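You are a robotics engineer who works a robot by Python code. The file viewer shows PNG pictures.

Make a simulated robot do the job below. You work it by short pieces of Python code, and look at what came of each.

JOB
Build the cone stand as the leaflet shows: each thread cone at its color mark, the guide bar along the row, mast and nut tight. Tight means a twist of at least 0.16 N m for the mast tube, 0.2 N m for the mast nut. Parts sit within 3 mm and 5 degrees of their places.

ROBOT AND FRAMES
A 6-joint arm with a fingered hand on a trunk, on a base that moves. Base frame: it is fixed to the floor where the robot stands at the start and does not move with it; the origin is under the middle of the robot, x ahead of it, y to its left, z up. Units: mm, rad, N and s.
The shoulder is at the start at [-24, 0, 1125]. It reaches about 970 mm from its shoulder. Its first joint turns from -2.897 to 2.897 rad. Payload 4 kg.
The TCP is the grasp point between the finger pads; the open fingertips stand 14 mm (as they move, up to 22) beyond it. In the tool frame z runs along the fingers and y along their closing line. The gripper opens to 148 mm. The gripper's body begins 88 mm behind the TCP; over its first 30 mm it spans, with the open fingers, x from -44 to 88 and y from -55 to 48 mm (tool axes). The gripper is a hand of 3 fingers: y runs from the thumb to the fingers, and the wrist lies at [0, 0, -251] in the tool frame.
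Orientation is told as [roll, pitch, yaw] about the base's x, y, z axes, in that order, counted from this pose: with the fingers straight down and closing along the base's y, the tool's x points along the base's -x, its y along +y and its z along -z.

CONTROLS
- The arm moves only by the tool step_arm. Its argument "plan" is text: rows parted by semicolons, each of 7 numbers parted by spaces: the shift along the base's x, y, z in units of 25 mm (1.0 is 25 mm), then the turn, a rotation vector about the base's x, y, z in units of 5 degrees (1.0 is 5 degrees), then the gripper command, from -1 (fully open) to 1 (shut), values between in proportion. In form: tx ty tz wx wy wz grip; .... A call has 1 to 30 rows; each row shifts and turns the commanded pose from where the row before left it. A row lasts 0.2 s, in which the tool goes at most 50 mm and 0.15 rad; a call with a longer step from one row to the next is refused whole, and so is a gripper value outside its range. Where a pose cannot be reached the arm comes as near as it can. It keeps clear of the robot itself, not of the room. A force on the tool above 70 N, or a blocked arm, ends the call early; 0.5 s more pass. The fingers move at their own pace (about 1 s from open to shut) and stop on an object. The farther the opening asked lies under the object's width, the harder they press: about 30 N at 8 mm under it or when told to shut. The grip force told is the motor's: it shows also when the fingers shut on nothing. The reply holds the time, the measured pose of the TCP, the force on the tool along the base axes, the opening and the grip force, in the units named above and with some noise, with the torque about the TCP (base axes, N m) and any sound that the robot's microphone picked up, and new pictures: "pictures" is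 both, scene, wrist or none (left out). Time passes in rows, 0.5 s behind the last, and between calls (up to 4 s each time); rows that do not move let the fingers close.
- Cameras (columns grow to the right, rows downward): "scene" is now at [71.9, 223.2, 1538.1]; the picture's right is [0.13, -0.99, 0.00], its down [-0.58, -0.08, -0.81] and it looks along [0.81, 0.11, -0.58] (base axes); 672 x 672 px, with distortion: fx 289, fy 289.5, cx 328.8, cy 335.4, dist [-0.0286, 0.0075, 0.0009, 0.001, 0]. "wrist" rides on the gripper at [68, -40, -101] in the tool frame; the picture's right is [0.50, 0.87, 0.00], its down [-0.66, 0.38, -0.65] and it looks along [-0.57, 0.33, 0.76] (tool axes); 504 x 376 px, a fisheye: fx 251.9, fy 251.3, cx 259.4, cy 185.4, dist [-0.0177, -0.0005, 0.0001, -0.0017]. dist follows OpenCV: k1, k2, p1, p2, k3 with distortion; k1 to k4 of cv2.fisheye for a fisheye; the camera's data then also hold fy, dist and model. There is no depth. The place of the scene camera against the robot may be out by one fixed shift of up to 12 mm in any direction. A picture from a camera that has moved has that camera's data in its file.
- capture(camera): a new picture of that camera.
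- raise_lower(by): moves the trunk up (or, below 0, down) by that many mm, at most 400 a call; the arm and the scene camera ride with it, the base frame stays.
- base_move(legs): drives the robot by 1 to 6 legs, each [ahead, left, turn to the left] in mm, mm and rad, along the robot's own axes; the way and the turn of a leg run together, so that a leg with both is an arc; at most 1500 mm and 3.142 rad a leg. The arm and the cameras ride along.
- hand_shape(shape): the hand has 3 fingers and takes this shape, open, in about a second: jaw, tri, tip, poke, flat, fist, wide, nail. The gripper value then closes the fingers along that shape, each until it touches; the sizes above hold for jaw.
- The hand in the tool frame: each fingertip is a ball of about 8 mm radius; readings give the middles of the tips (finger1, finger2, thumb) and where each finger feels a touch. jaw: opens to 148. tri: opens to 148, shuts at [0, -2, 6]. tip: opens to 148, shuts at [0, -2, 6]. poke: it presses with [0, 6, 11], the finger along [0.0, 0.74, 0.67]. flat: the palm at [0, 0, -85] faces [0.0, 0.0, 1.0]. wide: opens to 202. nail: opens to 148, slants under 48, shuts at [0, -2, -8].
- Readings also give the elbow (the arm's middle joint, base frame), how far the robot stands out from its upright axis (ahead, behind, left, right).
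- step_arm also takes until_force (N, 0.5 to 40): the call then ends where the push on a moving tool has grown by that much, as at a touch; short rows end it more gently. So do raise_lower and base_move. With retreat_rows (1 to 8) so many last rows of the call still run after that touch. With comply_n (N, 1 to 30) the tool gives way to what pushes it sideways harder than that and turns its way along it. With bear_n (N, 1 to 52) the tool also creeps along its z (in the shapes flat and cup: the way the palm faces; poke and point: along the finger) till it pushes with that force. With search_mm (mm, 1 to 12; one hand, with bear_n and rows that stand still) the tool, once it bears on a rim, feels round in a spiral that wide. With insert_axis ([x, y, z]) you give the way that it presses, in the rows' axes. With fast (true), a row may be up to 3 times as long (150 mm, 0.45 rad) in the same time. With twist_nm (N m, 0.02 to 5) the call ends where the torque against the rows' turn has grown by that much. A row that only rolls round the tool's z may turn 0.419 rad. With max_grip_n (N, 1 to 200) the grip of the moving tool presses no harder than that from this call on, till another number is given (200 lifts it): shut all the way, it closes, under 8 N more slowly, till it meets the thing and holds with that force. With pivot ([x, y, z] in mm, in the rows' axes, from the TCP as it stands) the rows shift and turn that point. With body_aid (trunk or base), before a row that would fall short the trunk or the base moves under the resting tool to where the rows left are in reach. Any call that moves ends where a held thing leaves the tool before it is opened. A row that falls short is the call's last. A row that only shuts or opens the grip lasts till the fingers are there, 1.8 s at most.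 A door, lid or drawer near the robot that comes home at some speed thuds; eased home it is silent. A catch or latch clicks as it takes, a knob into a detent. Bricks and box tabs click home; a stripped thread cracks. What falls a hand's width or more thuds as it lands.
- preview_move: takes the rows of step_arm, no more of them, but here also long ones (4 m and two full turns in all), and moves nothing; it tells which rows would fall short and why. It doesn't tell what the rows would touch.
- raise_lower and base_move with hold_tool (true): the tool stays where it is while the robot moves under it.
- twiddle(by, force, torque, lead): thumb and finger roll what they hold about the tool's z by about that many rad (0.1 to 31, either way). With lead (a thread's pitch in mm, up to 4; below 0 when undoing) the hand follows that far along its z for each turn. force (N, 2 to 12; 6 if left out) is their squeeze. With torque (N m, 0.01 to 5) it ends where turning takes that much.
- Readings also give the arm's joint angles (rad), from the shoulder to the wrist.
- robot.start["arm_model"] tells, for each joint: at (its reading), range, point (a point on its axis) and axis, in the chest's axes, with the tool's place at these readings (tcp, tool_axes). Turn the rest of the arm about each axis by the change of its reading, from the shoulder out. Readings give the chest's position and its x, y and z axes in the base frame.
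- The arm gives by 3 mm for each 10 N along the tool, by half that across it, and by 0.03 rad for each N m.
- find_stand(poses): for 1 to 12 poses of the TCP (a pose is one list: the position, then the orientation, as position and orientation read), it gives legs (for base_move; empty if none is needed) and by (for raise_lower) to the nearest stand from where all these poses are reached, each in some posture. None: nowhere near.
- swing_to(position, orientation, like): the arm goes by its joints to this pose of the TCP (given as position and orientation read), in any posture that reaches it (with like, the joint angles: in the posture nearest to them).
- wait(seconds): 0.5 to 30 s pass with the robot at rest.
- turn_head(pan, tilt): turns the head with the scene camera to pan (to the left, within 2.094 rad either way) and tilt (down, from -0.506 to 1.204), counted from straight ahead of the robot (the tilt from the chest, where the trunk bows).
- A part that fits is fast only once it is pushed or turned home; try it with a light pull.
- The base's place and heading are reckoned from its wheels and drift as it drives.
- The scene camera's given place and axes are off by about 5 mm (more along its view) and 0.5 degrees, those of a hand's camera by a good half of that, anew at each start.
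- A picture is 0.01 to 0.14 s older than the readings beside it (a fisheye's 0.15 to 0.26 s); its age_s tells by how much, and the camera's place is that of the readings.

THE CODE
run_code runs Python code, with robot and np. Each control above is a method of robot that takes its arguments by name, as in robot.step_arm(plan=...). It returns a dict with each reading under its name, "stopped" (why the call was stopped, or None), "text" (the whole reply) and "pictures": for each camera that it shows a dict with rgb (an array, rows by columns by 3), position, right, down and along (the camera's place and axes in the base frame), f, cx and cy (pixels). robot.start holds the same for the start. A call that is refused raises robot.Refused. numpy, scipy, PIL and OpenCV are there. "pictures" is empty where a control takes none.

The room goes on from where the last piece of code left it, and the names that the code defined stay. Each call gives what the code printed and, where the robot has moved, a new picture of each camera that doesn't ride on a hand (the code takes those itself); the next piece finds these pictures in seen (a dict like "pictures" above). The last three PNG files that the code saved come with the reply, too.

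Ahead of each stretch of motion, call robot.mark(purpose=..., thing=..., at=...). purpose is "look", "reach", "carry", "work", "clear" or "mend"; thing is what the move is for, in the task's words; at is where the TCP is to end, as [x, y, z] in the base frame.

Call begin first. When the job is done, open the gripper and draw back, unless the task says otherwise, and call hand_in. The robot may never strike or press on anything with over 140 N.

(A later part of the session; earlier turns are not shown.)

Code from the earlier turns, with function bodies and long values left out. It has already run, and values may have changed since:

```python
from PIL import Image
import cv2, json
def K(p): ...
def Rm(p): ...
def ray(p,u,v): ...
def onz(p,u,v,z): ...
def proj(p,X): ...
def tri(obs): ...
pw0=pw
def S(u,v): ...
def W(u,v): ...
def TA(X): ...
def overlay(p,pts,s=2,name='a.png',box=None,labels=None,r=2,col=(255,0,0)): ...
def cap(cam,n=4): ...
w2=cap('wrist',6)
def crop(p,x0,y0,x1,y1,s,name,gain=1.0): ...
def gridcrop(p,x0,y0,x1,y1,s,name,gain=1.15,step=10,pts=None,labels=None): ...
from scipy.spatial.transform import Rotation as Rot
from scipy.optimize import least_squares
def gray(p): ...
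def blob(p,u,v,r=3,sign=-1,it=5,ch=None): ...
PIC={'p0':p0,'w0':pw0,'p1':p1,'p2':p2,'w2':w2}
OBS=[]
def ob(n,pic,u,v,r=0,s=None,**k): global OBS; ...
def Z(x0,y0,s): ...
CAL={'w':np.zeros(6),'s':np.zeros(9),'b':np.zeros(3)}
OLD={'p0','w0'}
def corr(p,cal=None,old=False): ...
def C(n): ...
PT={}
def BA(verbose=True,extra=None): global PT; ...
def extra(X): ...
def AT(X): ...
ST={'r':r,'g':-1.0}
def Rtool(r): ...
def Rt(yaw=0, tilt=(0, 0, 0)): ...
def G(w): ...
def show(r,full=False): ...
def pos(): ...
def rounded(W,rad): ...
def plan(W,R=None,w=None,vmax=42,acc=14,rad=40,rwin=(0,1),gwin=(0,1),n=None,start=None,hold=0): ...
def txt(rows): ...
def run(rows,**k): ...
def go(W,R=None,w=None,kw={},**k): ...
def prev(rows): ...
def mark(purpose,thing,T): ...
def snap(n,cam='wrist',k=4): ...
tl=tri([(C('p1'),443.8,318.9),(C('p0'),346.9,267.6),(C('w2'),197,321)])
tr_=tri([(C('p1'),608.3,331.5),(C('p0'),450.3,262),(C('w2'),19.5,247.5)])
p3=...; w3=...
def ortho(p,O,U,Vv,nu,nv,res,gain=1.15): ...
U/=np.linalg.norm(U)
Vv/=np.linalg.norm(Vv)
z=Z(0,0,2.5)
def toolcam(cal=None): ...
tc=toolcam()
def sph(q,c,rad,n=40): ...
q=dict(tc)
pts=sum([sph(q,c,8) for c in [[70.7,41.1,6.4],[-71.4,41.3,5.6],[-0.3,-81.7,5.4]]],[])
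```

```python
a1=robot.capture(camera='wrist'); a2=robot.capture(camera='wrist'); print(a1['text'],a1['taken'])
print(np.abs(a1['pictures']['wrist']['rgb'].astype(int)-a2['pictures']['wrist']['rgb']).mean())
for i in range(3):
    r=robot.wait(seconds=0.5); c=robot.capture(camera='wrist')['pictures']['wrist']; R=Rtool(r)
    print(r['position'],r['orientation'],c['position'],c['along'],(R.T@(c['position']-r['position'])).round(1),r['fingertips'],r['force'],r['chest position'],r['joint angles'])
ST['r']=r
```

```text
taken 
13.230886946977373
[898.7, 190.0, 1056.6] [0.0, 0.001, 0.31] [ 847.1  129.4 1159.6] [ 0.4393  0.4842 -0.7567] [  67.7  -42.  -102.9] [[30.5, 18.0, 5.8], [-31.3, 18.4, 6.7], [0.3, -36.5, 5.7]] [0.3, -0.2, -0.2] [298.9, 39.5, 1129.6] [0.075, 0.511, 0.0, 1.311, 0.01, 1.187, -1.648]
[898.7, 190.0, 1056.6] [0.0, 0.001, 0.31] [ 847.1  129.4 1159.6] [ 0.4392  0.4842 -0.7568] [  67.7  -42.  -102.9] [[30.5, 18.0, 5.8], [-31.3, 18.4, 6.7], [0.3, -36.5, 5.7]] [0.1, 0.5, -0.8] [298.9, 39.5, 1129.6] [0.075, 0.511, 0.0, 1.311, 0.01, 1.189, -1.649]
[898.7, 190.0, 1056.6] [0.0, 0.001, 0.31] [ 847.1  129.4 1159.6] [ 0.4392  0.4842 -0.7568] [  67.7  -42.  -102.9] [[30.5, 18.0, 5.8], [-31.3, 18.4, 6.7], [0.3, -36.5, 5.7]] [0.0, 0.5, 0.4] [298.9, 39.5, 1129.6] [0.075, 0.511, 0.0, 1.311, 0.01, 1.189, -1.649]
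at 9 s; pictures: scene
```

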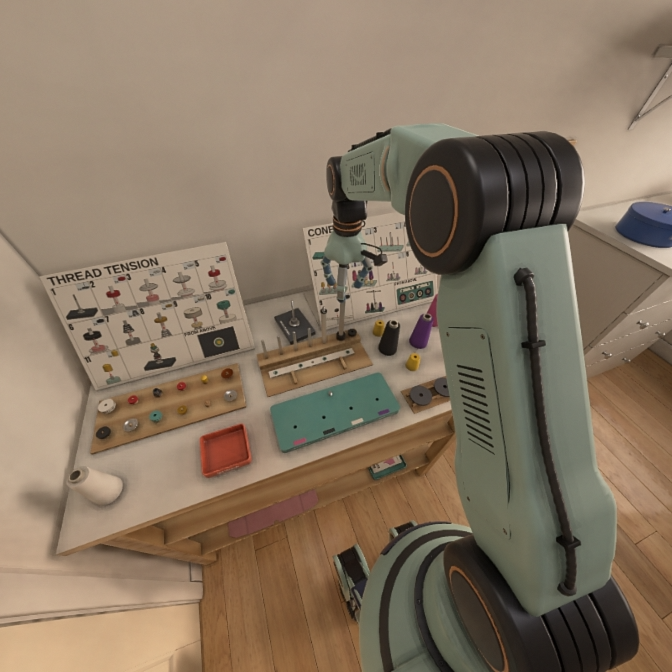

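```python
AM=robot.start['arm_model']
def FK(q,chest_p=None,chest_R=None):
    T=np.eye(4)
    for i in range(7):
        ax=np.array(AM['axis'][i],float)
        if not ax.any(): continue
        ax/=np.linalg.norm(ax); R=Rot.from_rotvec(ax*(q[i]-AM['at'][i])).as_matrix(); pt=np.array(AM['point'][i])
        M=np.eye(4); M[:3,:3]=R; M[:3,3]=pt-R@pt; T=T@M
    x=T[:3,:3]@np.array(AM['tcp'])+T[:3,3]; R=T[:3,:3]@np.array(AM['tool_axes']).T
    return chest_p+chest_R@x, chest_R@R
def FKr(r): return FK(r['joint angles'],np.array(r['chest position']),np.array(r['chest axes']).T)
rr2={'joint angles':[0.34,-0.147,0.0,1.934,0.047,1.23,-1.923],'chest position':[298.9,39.5,1129.6],'chest axes':[[0.9435,0.3038,-0.1322],[-0.3065,0.9519,0.0],[0.1259,0.0405,0.9912]],'position':[695.0,51.9,1169.1],'orientation':[0,.001,.31]}
for r_,c in [(robot.start,pw0),(rr2,w2),(r,w3)]:
    x,R=FKr(r_); print('fk',x.round(1),'read-fk',(R.T@(r_['position']-x)).round(1),'cam in fk tool',(R.T@(c['position']-x)).round(1), (R.T@c['along']).round(4),(R.T@c['right']).round(4))
w3b=cap('wrist',8)
q=dict(tc); q['rgb']=w3b['rgb']; q['position']=np.array([68,-40,-101.]); pts=sum([sph(q,c,10) for c in r['fingertips']],[])
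gridcrop(q,170,100,350,240,7,'a.png',pts=pts)
Image.fromarray(np.vstack([a1['pictures']['wrist']['rgb'],a2['pictures']['wrist']['rgb']])).save('b.png')
```

```text
fk [ 327.6 -109.7 1170.3] read-fk [-0.4  1.8 -0.2] cam in fk tool [  67.2  -41.1 -102.2] [-0.5651  0.3271  0.7573] [5.016e-01 8.651e-01 5.000e-04]
fk [ 695.6   52.2 1170. ] read-fk [ 0.7 -0.2  0.9] cam in fk tool [  67.8  -40.2 -102. ] [-0.5669  0.325   0.757 ] [0.4985 0.8669 0.0013]
fk [ 899.6  188.7 1057.8] read-fk [0.5 1.5 1.2] cam in fk tool [  68.3  -40.4 -101.7] [-0.5673  0.3266  0.7561] [0.4998 0.8662 0.0009]
at 9 s; pictures: a.png, b.png
```

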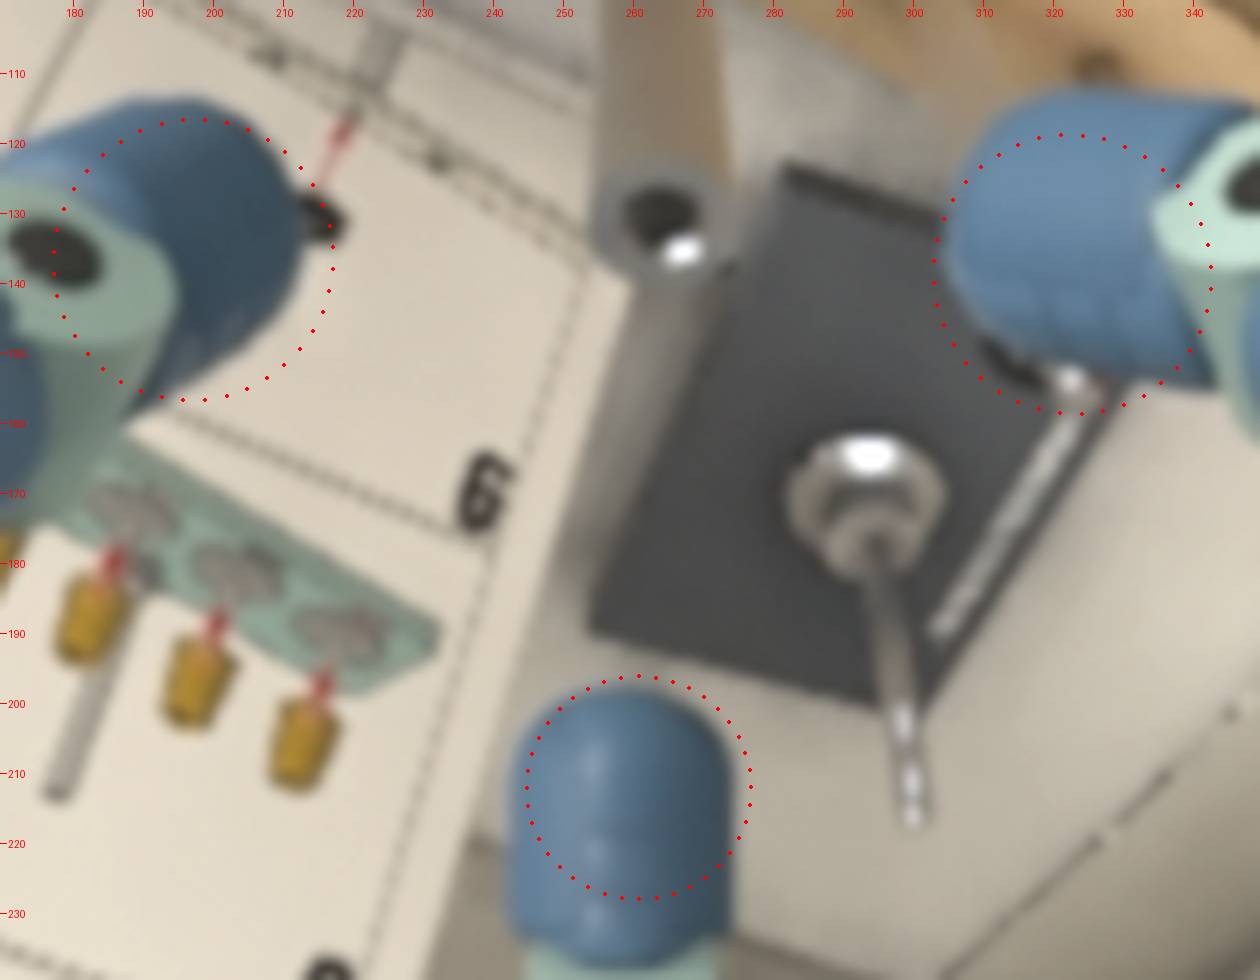

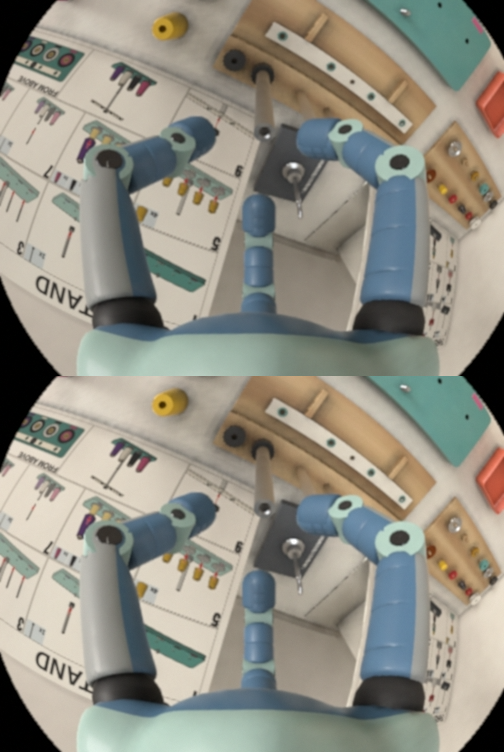

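```python
HE_p=np.array([68,-40.3,-101.5])
def Rcam2tool():
    Rs=[Rtool(r_).T@Rm(c) for r_,c in [(robot.start,pw0),(rr2,w2),(ST['r'],w3b)]]
    return Rot.from_matrix(Rs).mean().as_matrix()
HE_R=Rcam2tool(); print(HE_R.T)
def toolpose(c):
    R=Rm(c)@HE_R.T; return np.array(c['position'])-R@HE_p,R
def now():
    c=robot.capture(camera='wrist')['pictures']['wrist']; return toolpose(c)
def pos(): return TA(now()[0])
def snap(n,cam='wrist',k=5,skip=2):
    for _ in range(skip): robot.capture(camera=cam)
    q=cap(cam,k); q['r']=ST['r']; PIC[n]=q; return q
# re-measure w3 on the settled picture
w3b['r']=ST['r']; PIC['w3']=w3b
for o in list(OBS):
    if o[1]=='w3':
        n=o[0]
        if n in('tube','collar','stud'): ob(n,'w3',o[2],o[3]-.5,s=o[4])
        else: ob(n,'w3',o[2],o[3],4.5 if n[0] in 'ey' else (4 if n=='nut' else 3.3),s=o[4])
TOOLOBS=[]  # (tool point, u, v, su, sv)
def tcam(cal=None):
    q=dict(w3); q['position']=HE_p.copy(); q['right'],q['down'],q['along']=HE_R.T; return corr(q,cal)
qn=dict(tc); qn['position']=np.array([68,-40,-101.]); uv=proj(qn,[0,0,6])[0]; print(uv)
TOOLOBS.append(([0,0,6],uv[0]-2.4,uv[1]-1,.8,3))
import inspect
def BA(verbose=True,extra=None,only=None):
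    names=sorted({o[0] for o in OBS if sum(x[0]==o[0] for x in OBS)>1})
    X0=[PT[n] if n in PT else tri([(C(o[1]),o[2],o[3]) for o in OBS if o[0]==n])[0] for n in names]
    idx={n:i for i,n in enumerate(names)}; pics=sorted({o[1] for o in OBS if o[0] in idx})
    Gp={k:[o for o in OBS if o[1]==k and o[0] in idx] for k in pics}
    I={k:[idx[o[0]] for o in Gp[k]] for k in pics}; UV={k:np.array([o[2:4] for o in Gp[k]]) for k in pics}; SG={k:np.array([o[4] for o in Gp[k]])[:,None] for k in pics}
    def unpack(x): return {'w':x[:6]*[1,1,1,.001,.001,.001],'s':x[6:15]*[1,1,1,.001,.001,.001,1,1,1],'b':x[15:18]*[1,1,.001]},x[18:18+6*len(pics)].reshape(-1,6),x[18+6*len(pics):].reshape(-1,3)
    def f(x):
        cal,D,X=unpack(x); res=[]
        for j,k in enumerate(pics):
            q=corr(PIC[k],cal,k in OLD); q['position']=q['position']+D[j,:3]
            R=Rot.from_rotvec(D[j,3:]*.001).as_matrix()@Rm(q); q['right'],q['down'],q['along']=R.T
            res.append(((proj(q,X[I[k]])-UV[k])/SG[k]).ravel())
        res.append(x[:18]/np.array([2,2,2.5,4,4,4, 3,3,5,6,6,6,6,6,6, 6,6,8]))
        res.append((D/np.array([.2,.2,.2,.5,.5,.5])).ravel())
        q=tcam(cal)
        for t in TOOLOBS: res.append((proj(q,t[0])[0]-t[1:3])/np.array(t[3:5]))
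        if extra: res.append(np.array(extra({n:X[i] for n,i in idx.items()})))
        return np.concatenate(res)
    x0=np.r_[CAL['w']*[1,1,1,1e3,1e3,1e3],CAL['s']*[1,1,1,1e3,1e3,1e3,1,1,1],CAL['b']*[1,1,1e3],np.zeros(6*len(pics)),np.ravel(X0)]
    s=least_squares(f,x0,loss='soft_l1',f_scale=2,max_nfev=25)
    cal,D,X=unpack(s.x); CAL.update(cal); PT.update({n:X[i] for n,i in idx.items()})
    cov=np.linalg.inv(s.jac.T@s.jac); sd=np.sqrt(np.diag(cov)); n0=18+6*len(pics)
    print('cal',s.x[:6].round(1),'sd',sd[:6].round(1),'cost',round(s.cost,1),'n',len(s.fun)-len(s.x))
    r=f(s.x); i=0
    for k in pics:
        for o in Gp[k]:
            e=r[i:i+2]; i+=2
            if np.hypot(*e)>3: print('  off',o[0],k,(e*o[4]).round(2))
    if verbose:
        for n,i in idx.items():
            if verbose is True or n in verbose: print(n,TA(X[i]).round(1),sd[n0+3*i:n0+3*i+3].round(1))
np.set_printoptions(suppress=True,linewidth=160)
BA(['tube','collar','stud','h2','h3'],extra)
T=TA(PT['tube']); print('now',pos())
mark('reach','mast tube',[T[0],T[1],982])
go([[T[0],T[1],1035],[T[0],T[1],982]],Rt(0),40,vmax=25,acc=10,rad=10)
print(pos()); w4=snap('w4'); gridcrop(w4,0,0,504,376,2.5,'a.png',1.1,20,pts=[PT['tube'],PT['collar'],PT['nut']])
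```

```text
[[ 0.50056524  0.86569829  0.00095392]
 [-0.65481418  0.37934785 -0.65369228]
 [-0.56626216  0.32659099  0.75675986]]
[260.59840405 165.90653177]
cal [ 1.5  0.6 -1.   2.7  0.5 -1.4] sd [0.5 1.3 2.4 1.6 1.8 2.2] cost 20.6 n 142
collar [910.3 -92.7 880.5] [1.6 1.6 3.5]
h2 [689.9  35.8 870.9] [1.4 1.5 2.3]
h3 [690.3 -33.8 870.9] [1.4 1.5 2.3]
stud [741.8   0.9 877.8] [1.6 1.8 3. ]
tube [ 909.7  -92.7 1019.1] [1.4 1.5 2.6]
now [ 914.24899849  -93.90031958 1058.09935698]
t 10.2 T [910.4 -90.9 980.7] yaw 0.2 zax [-0.06 -0.  ] F [-0.1 -0.2  0. ] M [-0.035 -0.01   0.   ] w 38.3 ff 0.0 stop None
   tips [[19.2, 10.7, 3.9], [-19.4, 11.8, 4.1], [0.1, -25.4, 5.6]] q [0.072, 0.579, 0.0, 1.421, 0.01, 1.009, -1.648]
   | joints allow a turn about the tool's z of: [4.538, -1.222]
[910.50558937 -91.66611038 982.1903441 ]
at 10 s; pictures: scene, a.png
```

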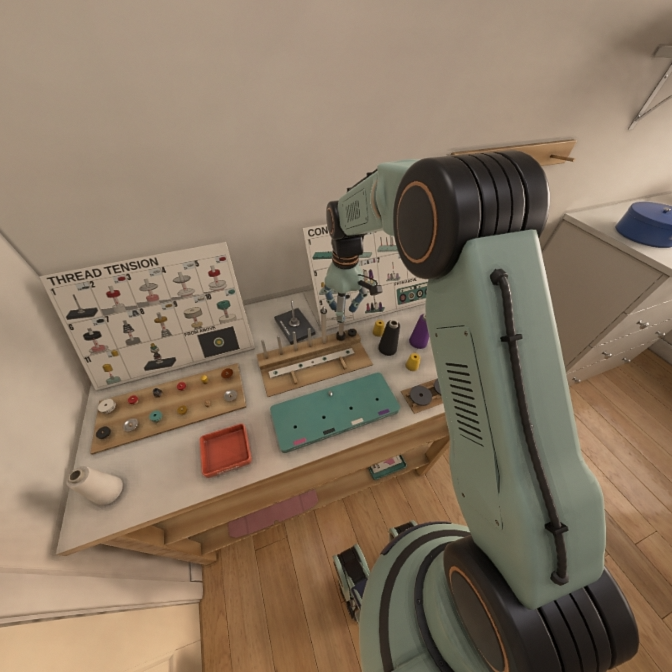

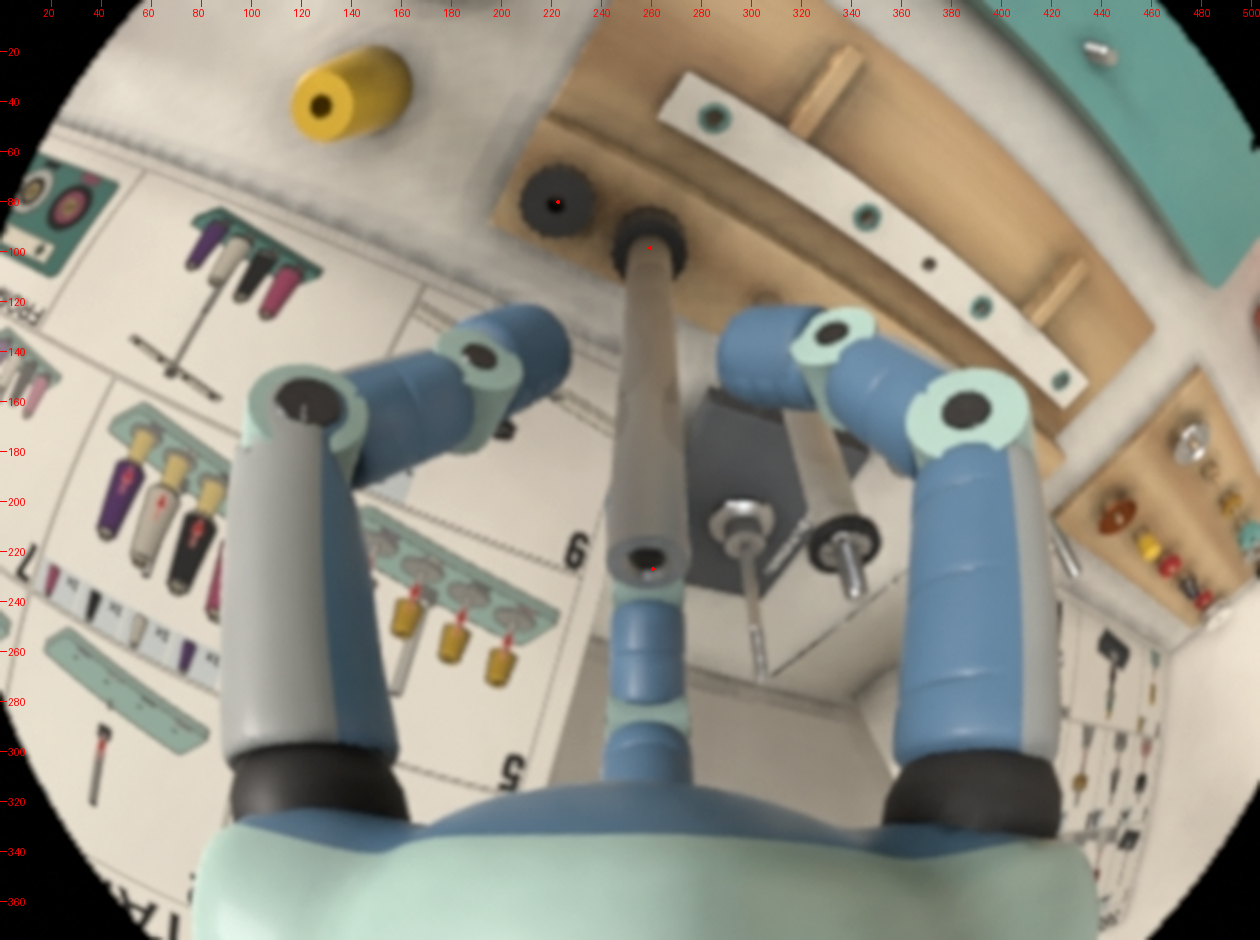

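```python
w4=snap('w4')
def autoobs(pic,names,mm,s=None,tol=4,**k):
    q=C(pic); out=[]
    for n in names:
        u,v=proj(q,PT[n])[0]; H,Wd=q['rgb'].shape[:2]
        if not(4<u<Wd-5 and 4<v<H-5): continue
        rr=max(2.2,mm*q['f']/np.linalg.norm(PT[n]-q['position']))
        try: u2,v2=blob(PIC[pic],u,v,rr,**k)
        except Exception as e: continue
        ok=np.hypot(u2-u,v2-v)<tol
        if ok: ob(n,pic,u2,v2,s=s or .3)
        out.append(f'{n}({u2-u:.1f},{v2-v:.1f}){"" if ok else "X"}')
    print(pic,' '.join(out))
autoobs('w4',['e1','e2','e3','e4','y4'],6); autoobs('w4',['bar','nut'],4.5)
print(ob('tube','w4',258.2,222.6,10,s=.7))
ob('collar','w4',258.6,99.5,s=.7); ob('stud','w4',442,22,s=1.2); ob('rodtip','w4',341.3,235.5,s=1); ob('pin4','w4',429,227,s=1)
BA(['tube','collar','stud','h2','h3','rodtip','nut','bar'],extra)
print(pos())
gridcrop(C('w4'),190,60,370,250,6,'a.png',pts=[PT[n] for n in('tube','collar','nut','rodtip')])
gridcrop(C('w4'),420,0,470,40,16,'b.png',step=5,pts=[PT['stud']])
```

```text
w4 e1(-0.8,-0.2) e2(-0.7,-0.1) e3(-0.4,0.3) e4(0.1,1.2) y4(1.8,0.5)
w4 bar(-0.3,0.2) nut(0.7,1.0)
(258.54, 222.98)
cal [ 1.3  0.6 -0.9  2.7  1.8 -1.3] sd [0.5 1.3 2.4 1.3 1.5 2.2] cost 150.2 n 166
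  off e1 w2 [ 0.46 -0.6 ]
  off pin4 w2 [18.51  9.7 ]
  off pin4 w4 [ -0.74 -21.44]
bar [859.8  11.  858.4] [1.3 1.5 2.3]
collar [910.8 -92.  879.1] [1.5 1.6 3.4]
h2 [689.7  36.7 869.8] [1.3 1.5 2.2]
h3 [690.1 -33.  869.8] [1.3 1.5 2.2]
nut [ 911.2 -127.2  880.1] [1.5 1.4 3.1]
rodtip [ 909.9  -40.1 1004.6] [1.5 1.9 2.4]
stud [741.9   2.2 877. ] [1.5 1.7 2.7]
tube [ 911.   -91.5 1016.3] [1.3 1.4 2.3]
[910.50558937 -91.66611038 982.1903441 ]
at 10 s; pictures: a.png, b.png
```

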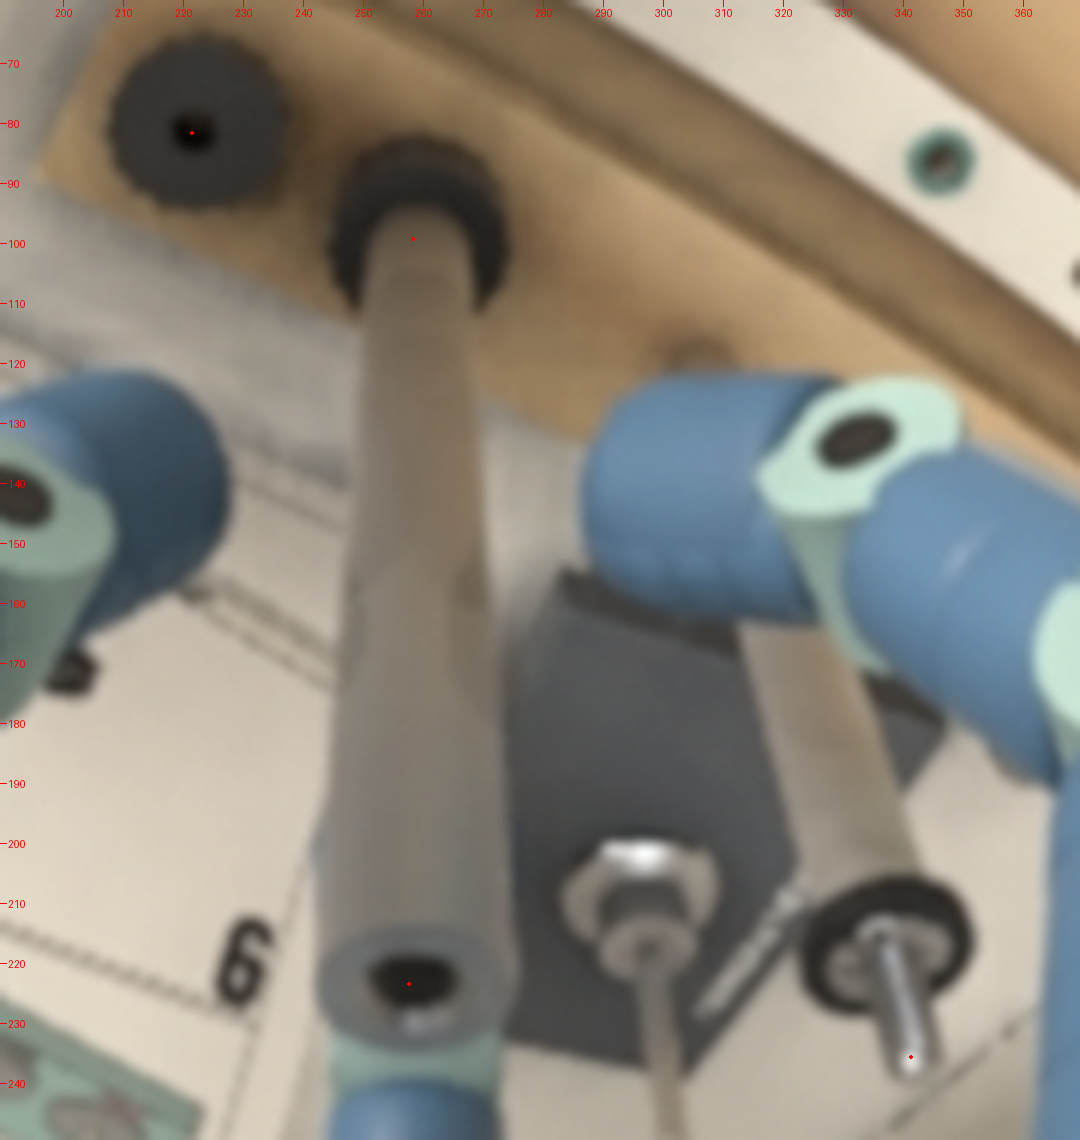

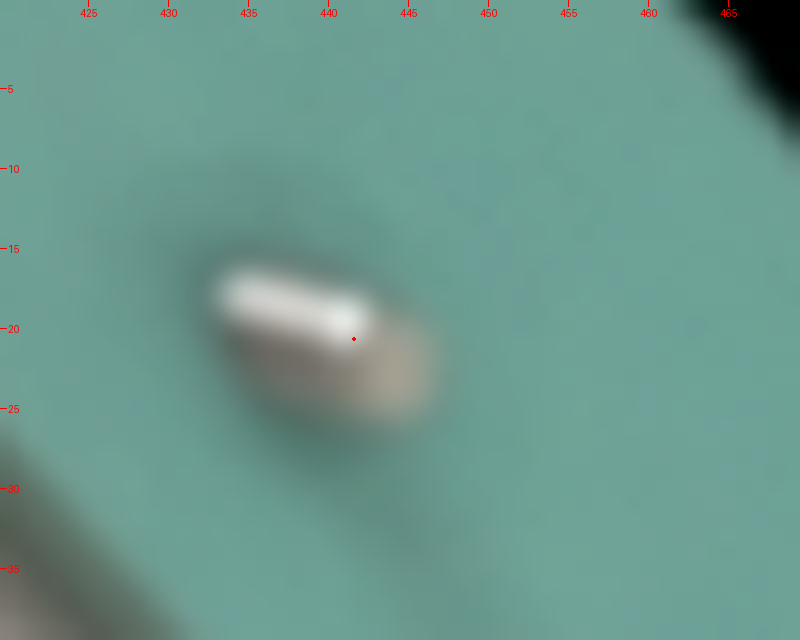

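```python
OBS=[o for o in OBS if (o[0],o[1])!=('pin4','w4')]; PT.pop('pin4')
ob('pin1','w4',429,227,s=1); ob('stud','w4',444,22.8,s=.6); ob('stud','w3',407.8,12.4,s=.6)
def grip(w,n=1,**k):
    return run([[0]*6+[G(w)]]*n,**k)
r=grip(0,2)
w5=snap('w5'); print(pos())
gridcrop(C('w5'),190,60,370,250,6,'a.png',pts=[PT[n] for n in('tube','collar','nut','rodtip')])
```

```text
t 12.3 T [910.3 -90.8 980.6] yaw 0.1 zax [-0.06 -0.  ] F [-0.6 -0.2  0. ] M [0.016 0.016 0.   ] w 8.9 ff 29.5 stop None
   tips [[10.0, 4.9, 4.8], [-12.6, 7.5, 5.0], [-0.6, -8.5, 4.0]] q [0.072, 0.579, 0.0, 1.422, 0.012, 1.009, -1.648]
   | mean force: [-0.07, 0.07, 0.08]
   | touch: [[4.9, 4.2, 5.8], [-8.5, 6.1, 4.8], [-0.9, -3.9, 4.5]]
   | joints allow a turn about the tool's z of: [4.538, -1.222]
[910.42131577 -91.59882676 982.11251012]
at 12 s; pictures: scene, a.png
```

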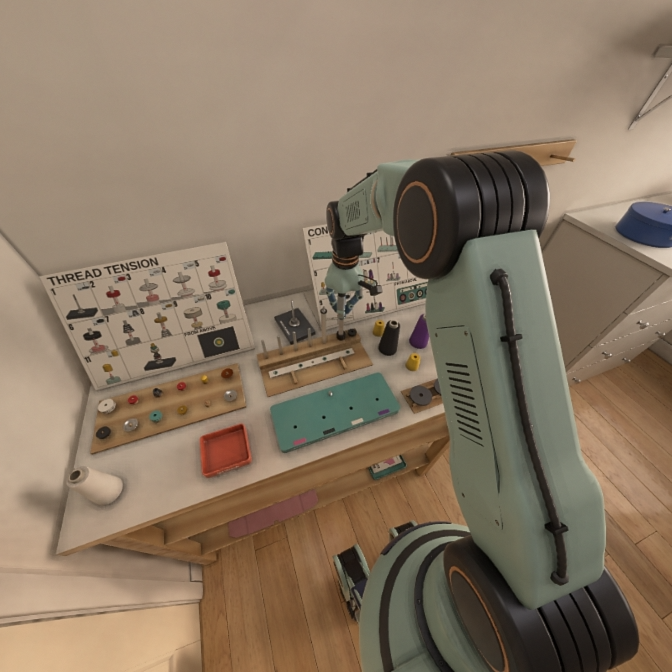

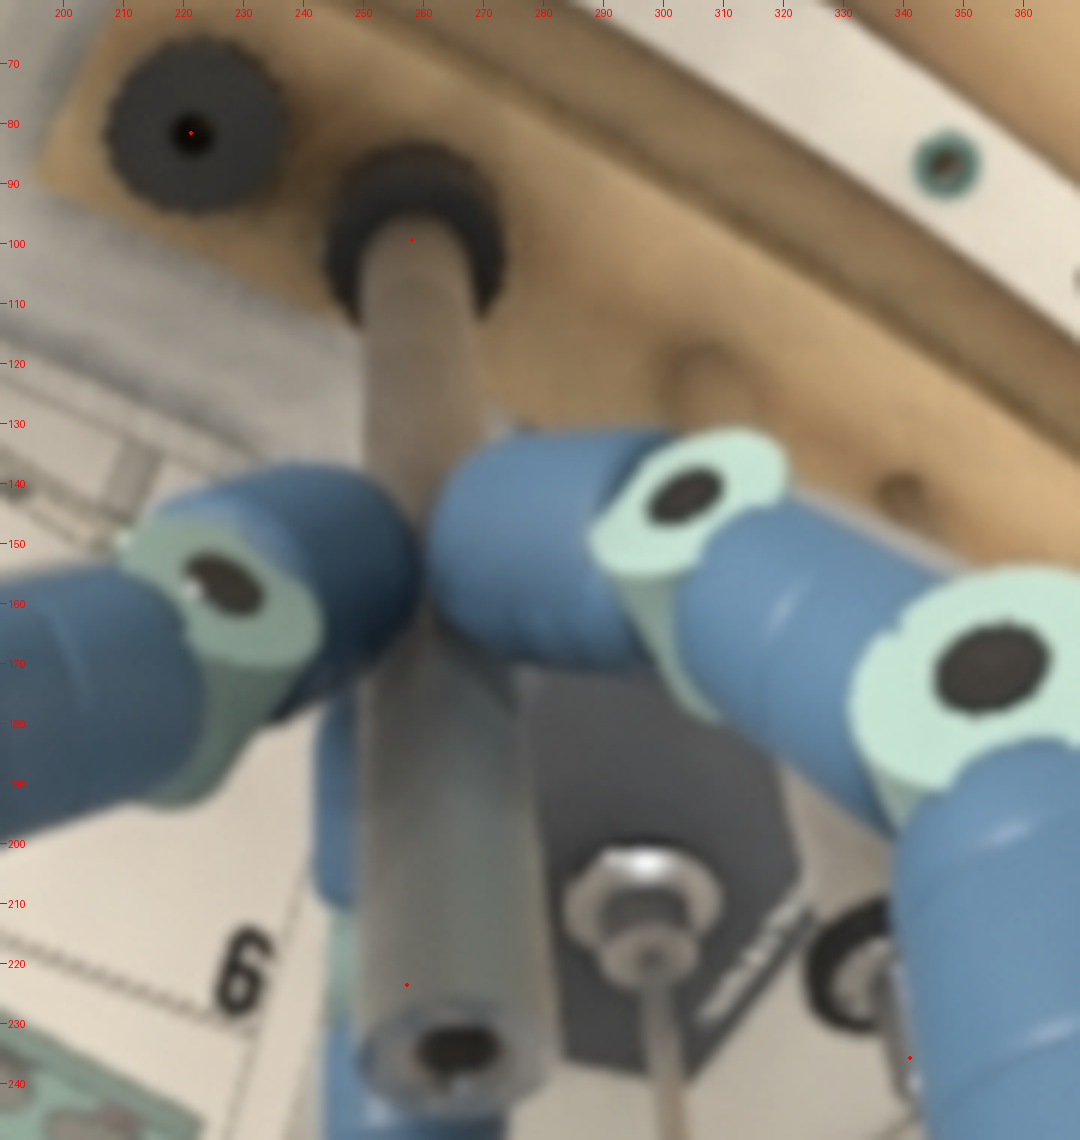

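```python
w5b=snap('w5b'); 
def flow(pa,pb,pts,win=15):
    a=gray(pa).astype(np.uint8); b=gray(pb); b=np.clip(b*gray(pa).mean()/b.mean(),0,255).astype(np.uint8)
    q,st,err=cv2.calcOpticalFlowPyrLK(a,b,np.array(pts,np.float32).reshape(-1,1,2),None,winSize=(win,win),maxLevel=2,criteria=(3,50,.001))
    return q.reshape(-1,2)-np.array(pts)
pts=[(128,41),(222,81),(285,46),(346,86),(371,105),(392,122),(424,152),(440,20),(297,205),(230,220),(200,310),(80,100),(28,82),(40,295),(447,207),(260,313),(120,330),(400,330)]
for a,b,c in zip(pts,flow(w4,w5,pts),flow(w4,w5b,pts)): print(a,b.round(2),c.round(2))
for c in (w4,w5,w5b): print(c['position'],c['along'],c['right'])
gridcrop(C('w5b'),0,0,504,376,2.5,'a.png',step=20)
```

```text
(128, 41) [-1.32  0.35] [-1.32  0.35]
(222, 81) [-0.21  0.31] [-0.22  0.32]
(285, 46) [0.49 0.14] [0.49 0.14]
(346, 86) [0.87 0.61] [0.88 0.61]
(371, 105) [0.92 0.77] [0.91 0.76]
(392, 122) [1.11 0.95] [1.12 0.95]
(424, 152) [1.05 1.02] [1.05 1.02]
(440, 20) [1.7  0.26] [1.71 0.26]
(297, 205) [0.47 1.44] [0.46 1.43]
(230, 220) [-0.11  1.74] [-0.11  1.73]
(200, 310) [-0.27  2.3 ] [-0.27  2.3 ]
(80, 100) [-1.21  0.78] [-1.21  0.78]
(28, 82) [-1.35  0.64] [-1.36  0.65]
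(40, 295) [-0.79  2.14] [-0.79  2.14]
(447, 207) [0.72 1.01] [0.71 1.  ]
(260, 313) [0.01 0.17] [0.01 0.12]
(120, 330) [-0.08 -0.11] [ 0.01 -0.09]
(400, 330) [ 0.09 -0.13] [ 0.25 -0.15]
[ 842.7  130.2 1083.5] [ 0.4403  0.4856 -0.7552] [-0.7413  0.6712 -0.0006]
[ 842.6  130.2 1083.4] [ 0.4403  0.4859 -0.755 ] [-0.7412  0.6712 -0.0003]
[ 842.6  130.2 1083.4] [ 0.4403  0.4859 -0.755 ] [-0.7412  0.6712 -0.0003]
at 12 s; pictures: a.png
```

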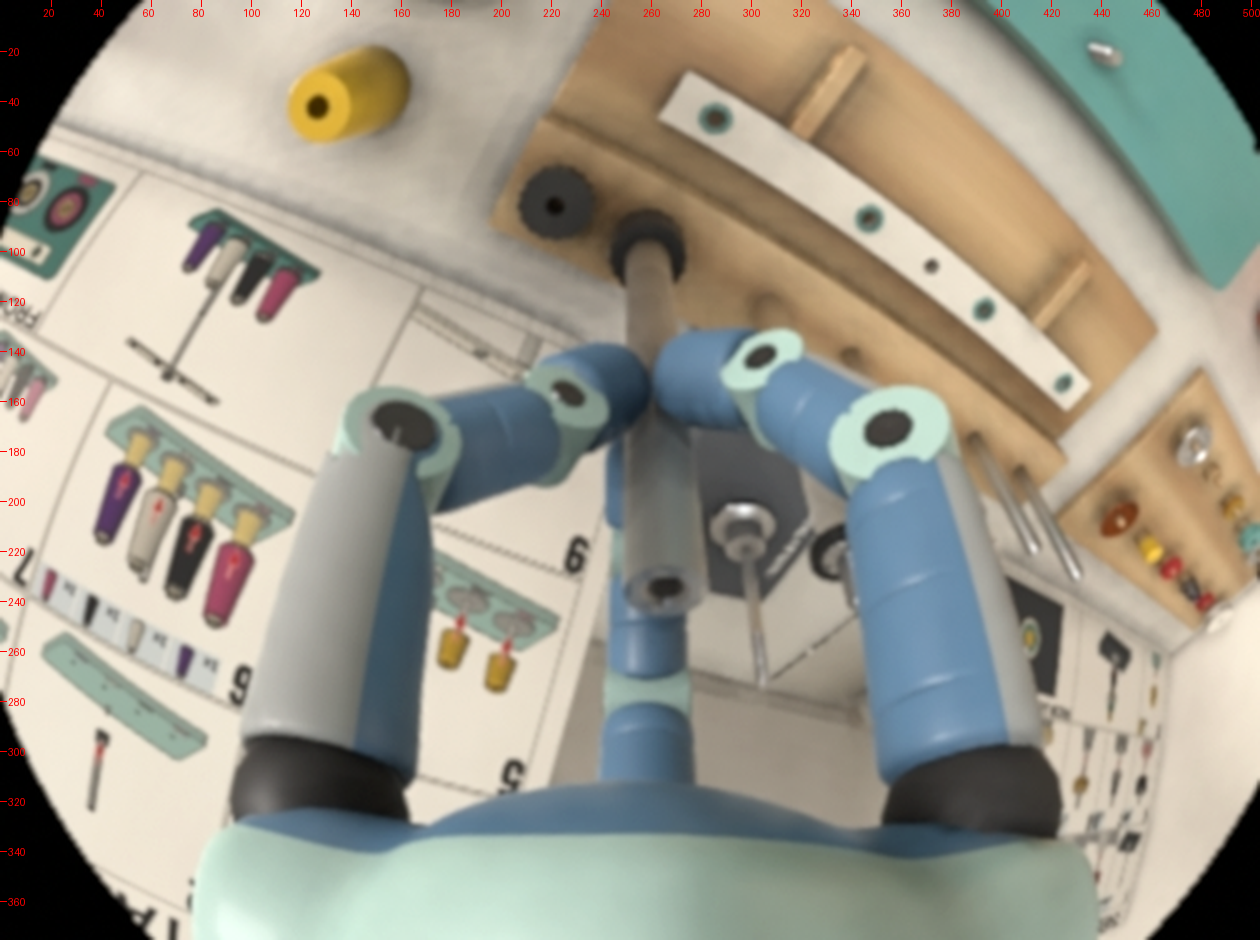

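```python
PIC['w4']['position']=PIC['w4']['position']+[0,0,2.2]
autoobs('w5b',['e1','e2','e3','e4','y4'],6); autoobs('w5b',['bar','nut'],4.5)
ob('stud','w5b',445.7,23.0,s=.6); ob('pin1','w5b',430,229,s=1); ob('pin2','w5b',413.2,219,s=1); ob('pb4','w5b',339.5,143,s=1)
BA(['tube','collar','stud','h2','h3','rodtip','nut','bar','pin1','pin2','y4'],extra)
def intool(pic,u,v,zt):
    q=tcam(); return onz(q,u,v,zt)
zt=pos()[2]
ut,vt=blob(w5b,265.7,234.8,10); print(ut,vt)
top=intool('w5b',ut,vt,zt-TA(PT['tube'])[2]); col=intool('w5b',258.2,100.6,zt-TA(PT['collar'])[2])
print(top,col,np.degrees((col-top)[:2]/(col-top)[2]), 'at tips',top+(col-top)*(5-top[2])/(col-top)[2])
```

```text
w5b e1(0.8,1.0) e2(0.9,1.0) e3(0.8,0.8) e4(0.8,0.7) y4(-0.3,0.5)
w5b bar(0.9,0.8) nut(0.2,0.4)
cal [ 1.2  0.3 -1.1  0.2  2.4 -0.8] sd [0.5 1.3 2.4 1.2 1.4 2.2] cost 35.1 n 188
  off e1 w2 [ 0.51 -0.56]
bar [859.9  11.1 860.5] [1.3 1.5 2.3]
collar [910.8 -91.6 881. ] [1.5 1.6 3.4]
h2 [690.4  36.8 871.3] [1.3 1.5 2.2]
h3 [690.7 -32.8 871.3] [1.3 1.5 2.2]
nut [ 911.1 -126.9  882. ] [1.5 1.4 3.1]
pin1 [908.1 127.6 942.2] [1.5 1.9 2.4]
pin2 [908.5  85.7 942.8] [1.6 1.9 2.5]
rodtip [ 909.9  -39.9 1006.6] [1.5 1.9 2.4]
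stud [742.2   3.6 881.7] [1.6 1.6 2.6]
tube [ 910.2  -91.8 1018.9] [1.3 1.4 2.2]
y4 [ 908.3 -214.6  891.9] [1.4 1.4 2.5]
265.9535199038439 234.5535589964317
[ -2.48630258   5.30086902 -36.73913126] [ -0.60853175  -0.11236565 101.07691933] [ 0.78066628 -2.25050347] at tips [-1.9175987  3.6614104  5.       ]
at 12 s; pictures: none, as the robot has not moved
```

```python
def unit(v): return np.array(v,float)/np.linalg.norm(v)
def align(yaw,d):
    R=Rt(yaw); v=R@unit(d); ax=np.cross(v,[0,0,-1.]); s=np.linalg.norm(ax)
    return Rot.from_rotvec(ax/max(s,1e-9)*np.arcsin(s)).as_matrix()@R
def place(T,yaw,p,d):
    R=align(yaw,d); return TA(AT(T)-R@np.array(p)),R
_plan=plan
def plan(W,R=None,w=None,hold=1,**k):
    x,Ra=now(); k.setdefault('start',(TA(x),Ra)); return _plan(W,R,w,hold=hold,**k)
d=unit(col-top); pb=col+d*9
S0=TA(PT['stud']); x,R=place([S0[0],S0[1]-.6,S0[2]+48],0,pb,d); print(x)
P0=pos()
mark('carry','mast tube',[x[0],x[1],983])
go([[P0[0],P0[1],P0[2]+65],x],R,rad=35,rwin=(.25,1),vmax=36,acc=9,hold=2)
w6=snap('w6'); print(pos())
gridcrop(C('w6'),0,0,504,376,2.5,'a.png',step=20,pts=[PT[n] for n in('stud','h1','h2','h3','h4')])
```

```text
[ 740.21936746   -0.84107284 1039.67538874]
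t 15.0 T [ 738.4   -0.3 1040.6] yaw 0.1 zax [0.86 1.83] F [ 0.2  0.2 -1.2] M [ 0.022 -0.028  0.01 ] w 8.9 ff 30.3 stop None
   tips [[10.0, 4.9, 4.8], [-12.6, 7.5, 5.0], [-0.6, -8.5, 4.0]] q [-0.112, 0.096, 0.0, 2.033, 0.021, 0.862, -1.471]
   | mean force: [-0.06, 0.31, -0.66]
   | touch: [[4.8, 3.8, 5.0], [-8.1, 6.3, 4.8], [-1.9, -4.1, 4.9]]
   | joints allow a turn about the tool's z of: [4.363, -1.396]
[ 739.60684286   -0.80576156 1040.83571277]
at 15 s; pictures: scene, a.png
```

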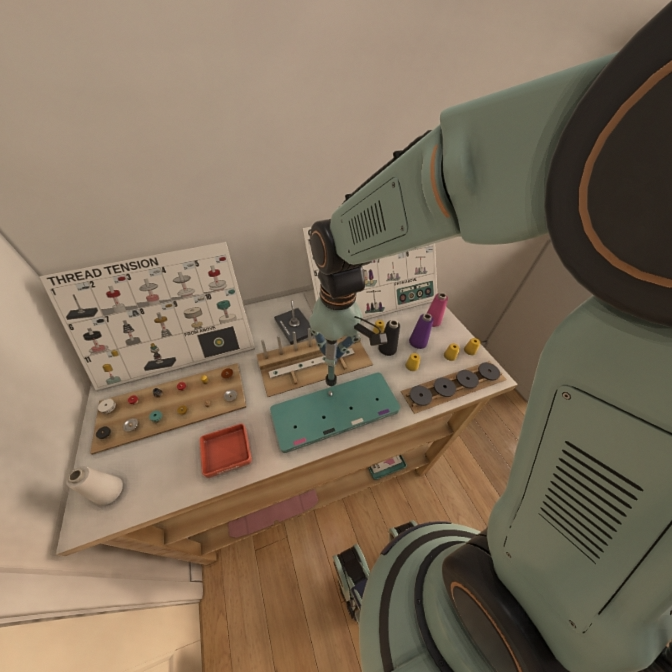

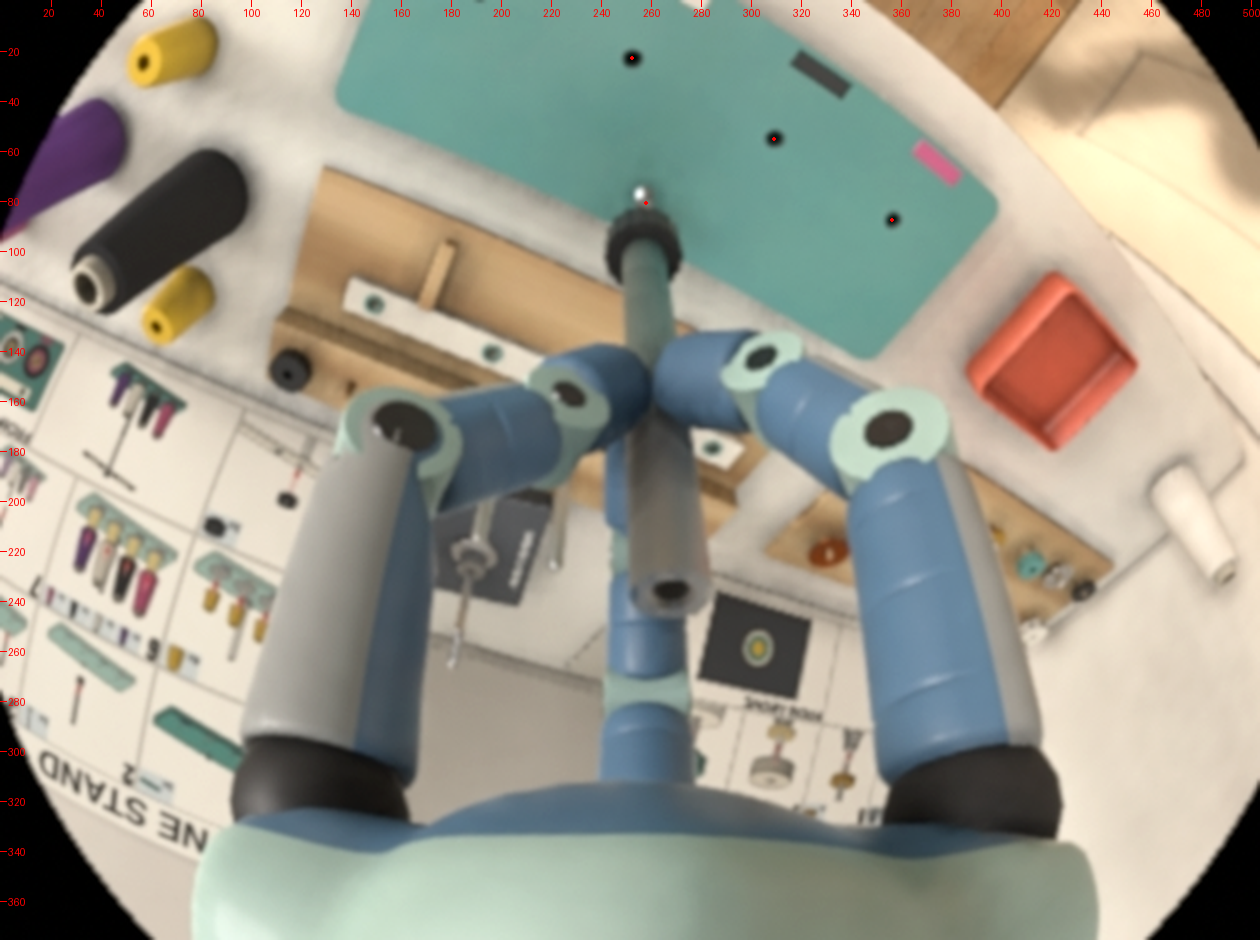

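```python
autoobs('w6',['h1','h2','h3'],6,s=.25); autoobs('w6',['y1','y4','e3','e4','e1'],6); autoobs('w6',['nut'],4.5); autoobs('w6',['black'],9,s=.6)
BA(['stud','h1','h2','h3','h4','y1','black'],extra)
def sbs(ps,box,s,name,pts=None,step=10,gain=1.15):
    ims=[]
    for i,q in enumerate(ps):
        gridcrop(q,*(box if not isinstance(box,list) else box[i]),s,'/tmp/_t.png',gain,step,pts); ims.append(Image.open('/tmp/_t.png').copy())
    im=Image.new('RGB',(sum(i.width for i in ims),max(i.height for i in ims))); x=0
    for i in ims: im.paste(i,(x,0)); x+=i.width
    im.save(name)
sbs([C('w5b'),C('w6')],(235,65,280,125),14,'a.png',[PT['stud']],5,1.4)
sbs([C('w5b'),C('w6')],(243,215,288,255),14,'b.png',None,5,1.4)
```

```text
w6 h1(0.3,-0.2) h2(0.3,-0.1) h3(0.3,0.3)
w6 y1(1.0,0.3) y4(0.8,-0.5) e3(0.5,-0.1) e4(0.8,-0.4) e1(0.7,-0.4)
w6 nut(0.4,-0.3)
w6 black(1.3,-0.3)
cal [ 1.4  0.6 -1.2  0.5  1.4 -1.9] sd [0.5 1.3 2.4 1.1 1.2 1.6] cost 38.9 n 208
  off e1 w2 [ 0.61 -0.58]
black [ 839.  -210.8  959.8] [1.8 1.5 2.5]
h1 [689.8 106.9 870.7] [1.3 1.5 2.2]
h2 [690.3  36.9 870.7] [1.3 1.5 2.2]
h3 [690.9 -32.8 870.7] [1.3 1.4 2.2]
h4 [ 691.2 -102.7  870.7] [1.3 1.4 2.2]
stud [742.2   3.6 881.4] [1.6 1.6 2.6]
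y1 [ 763.  -248.   890.6] [1.3 1.4 2.2]
at 15 s; pictures: a.png, _t.png, b.png
```

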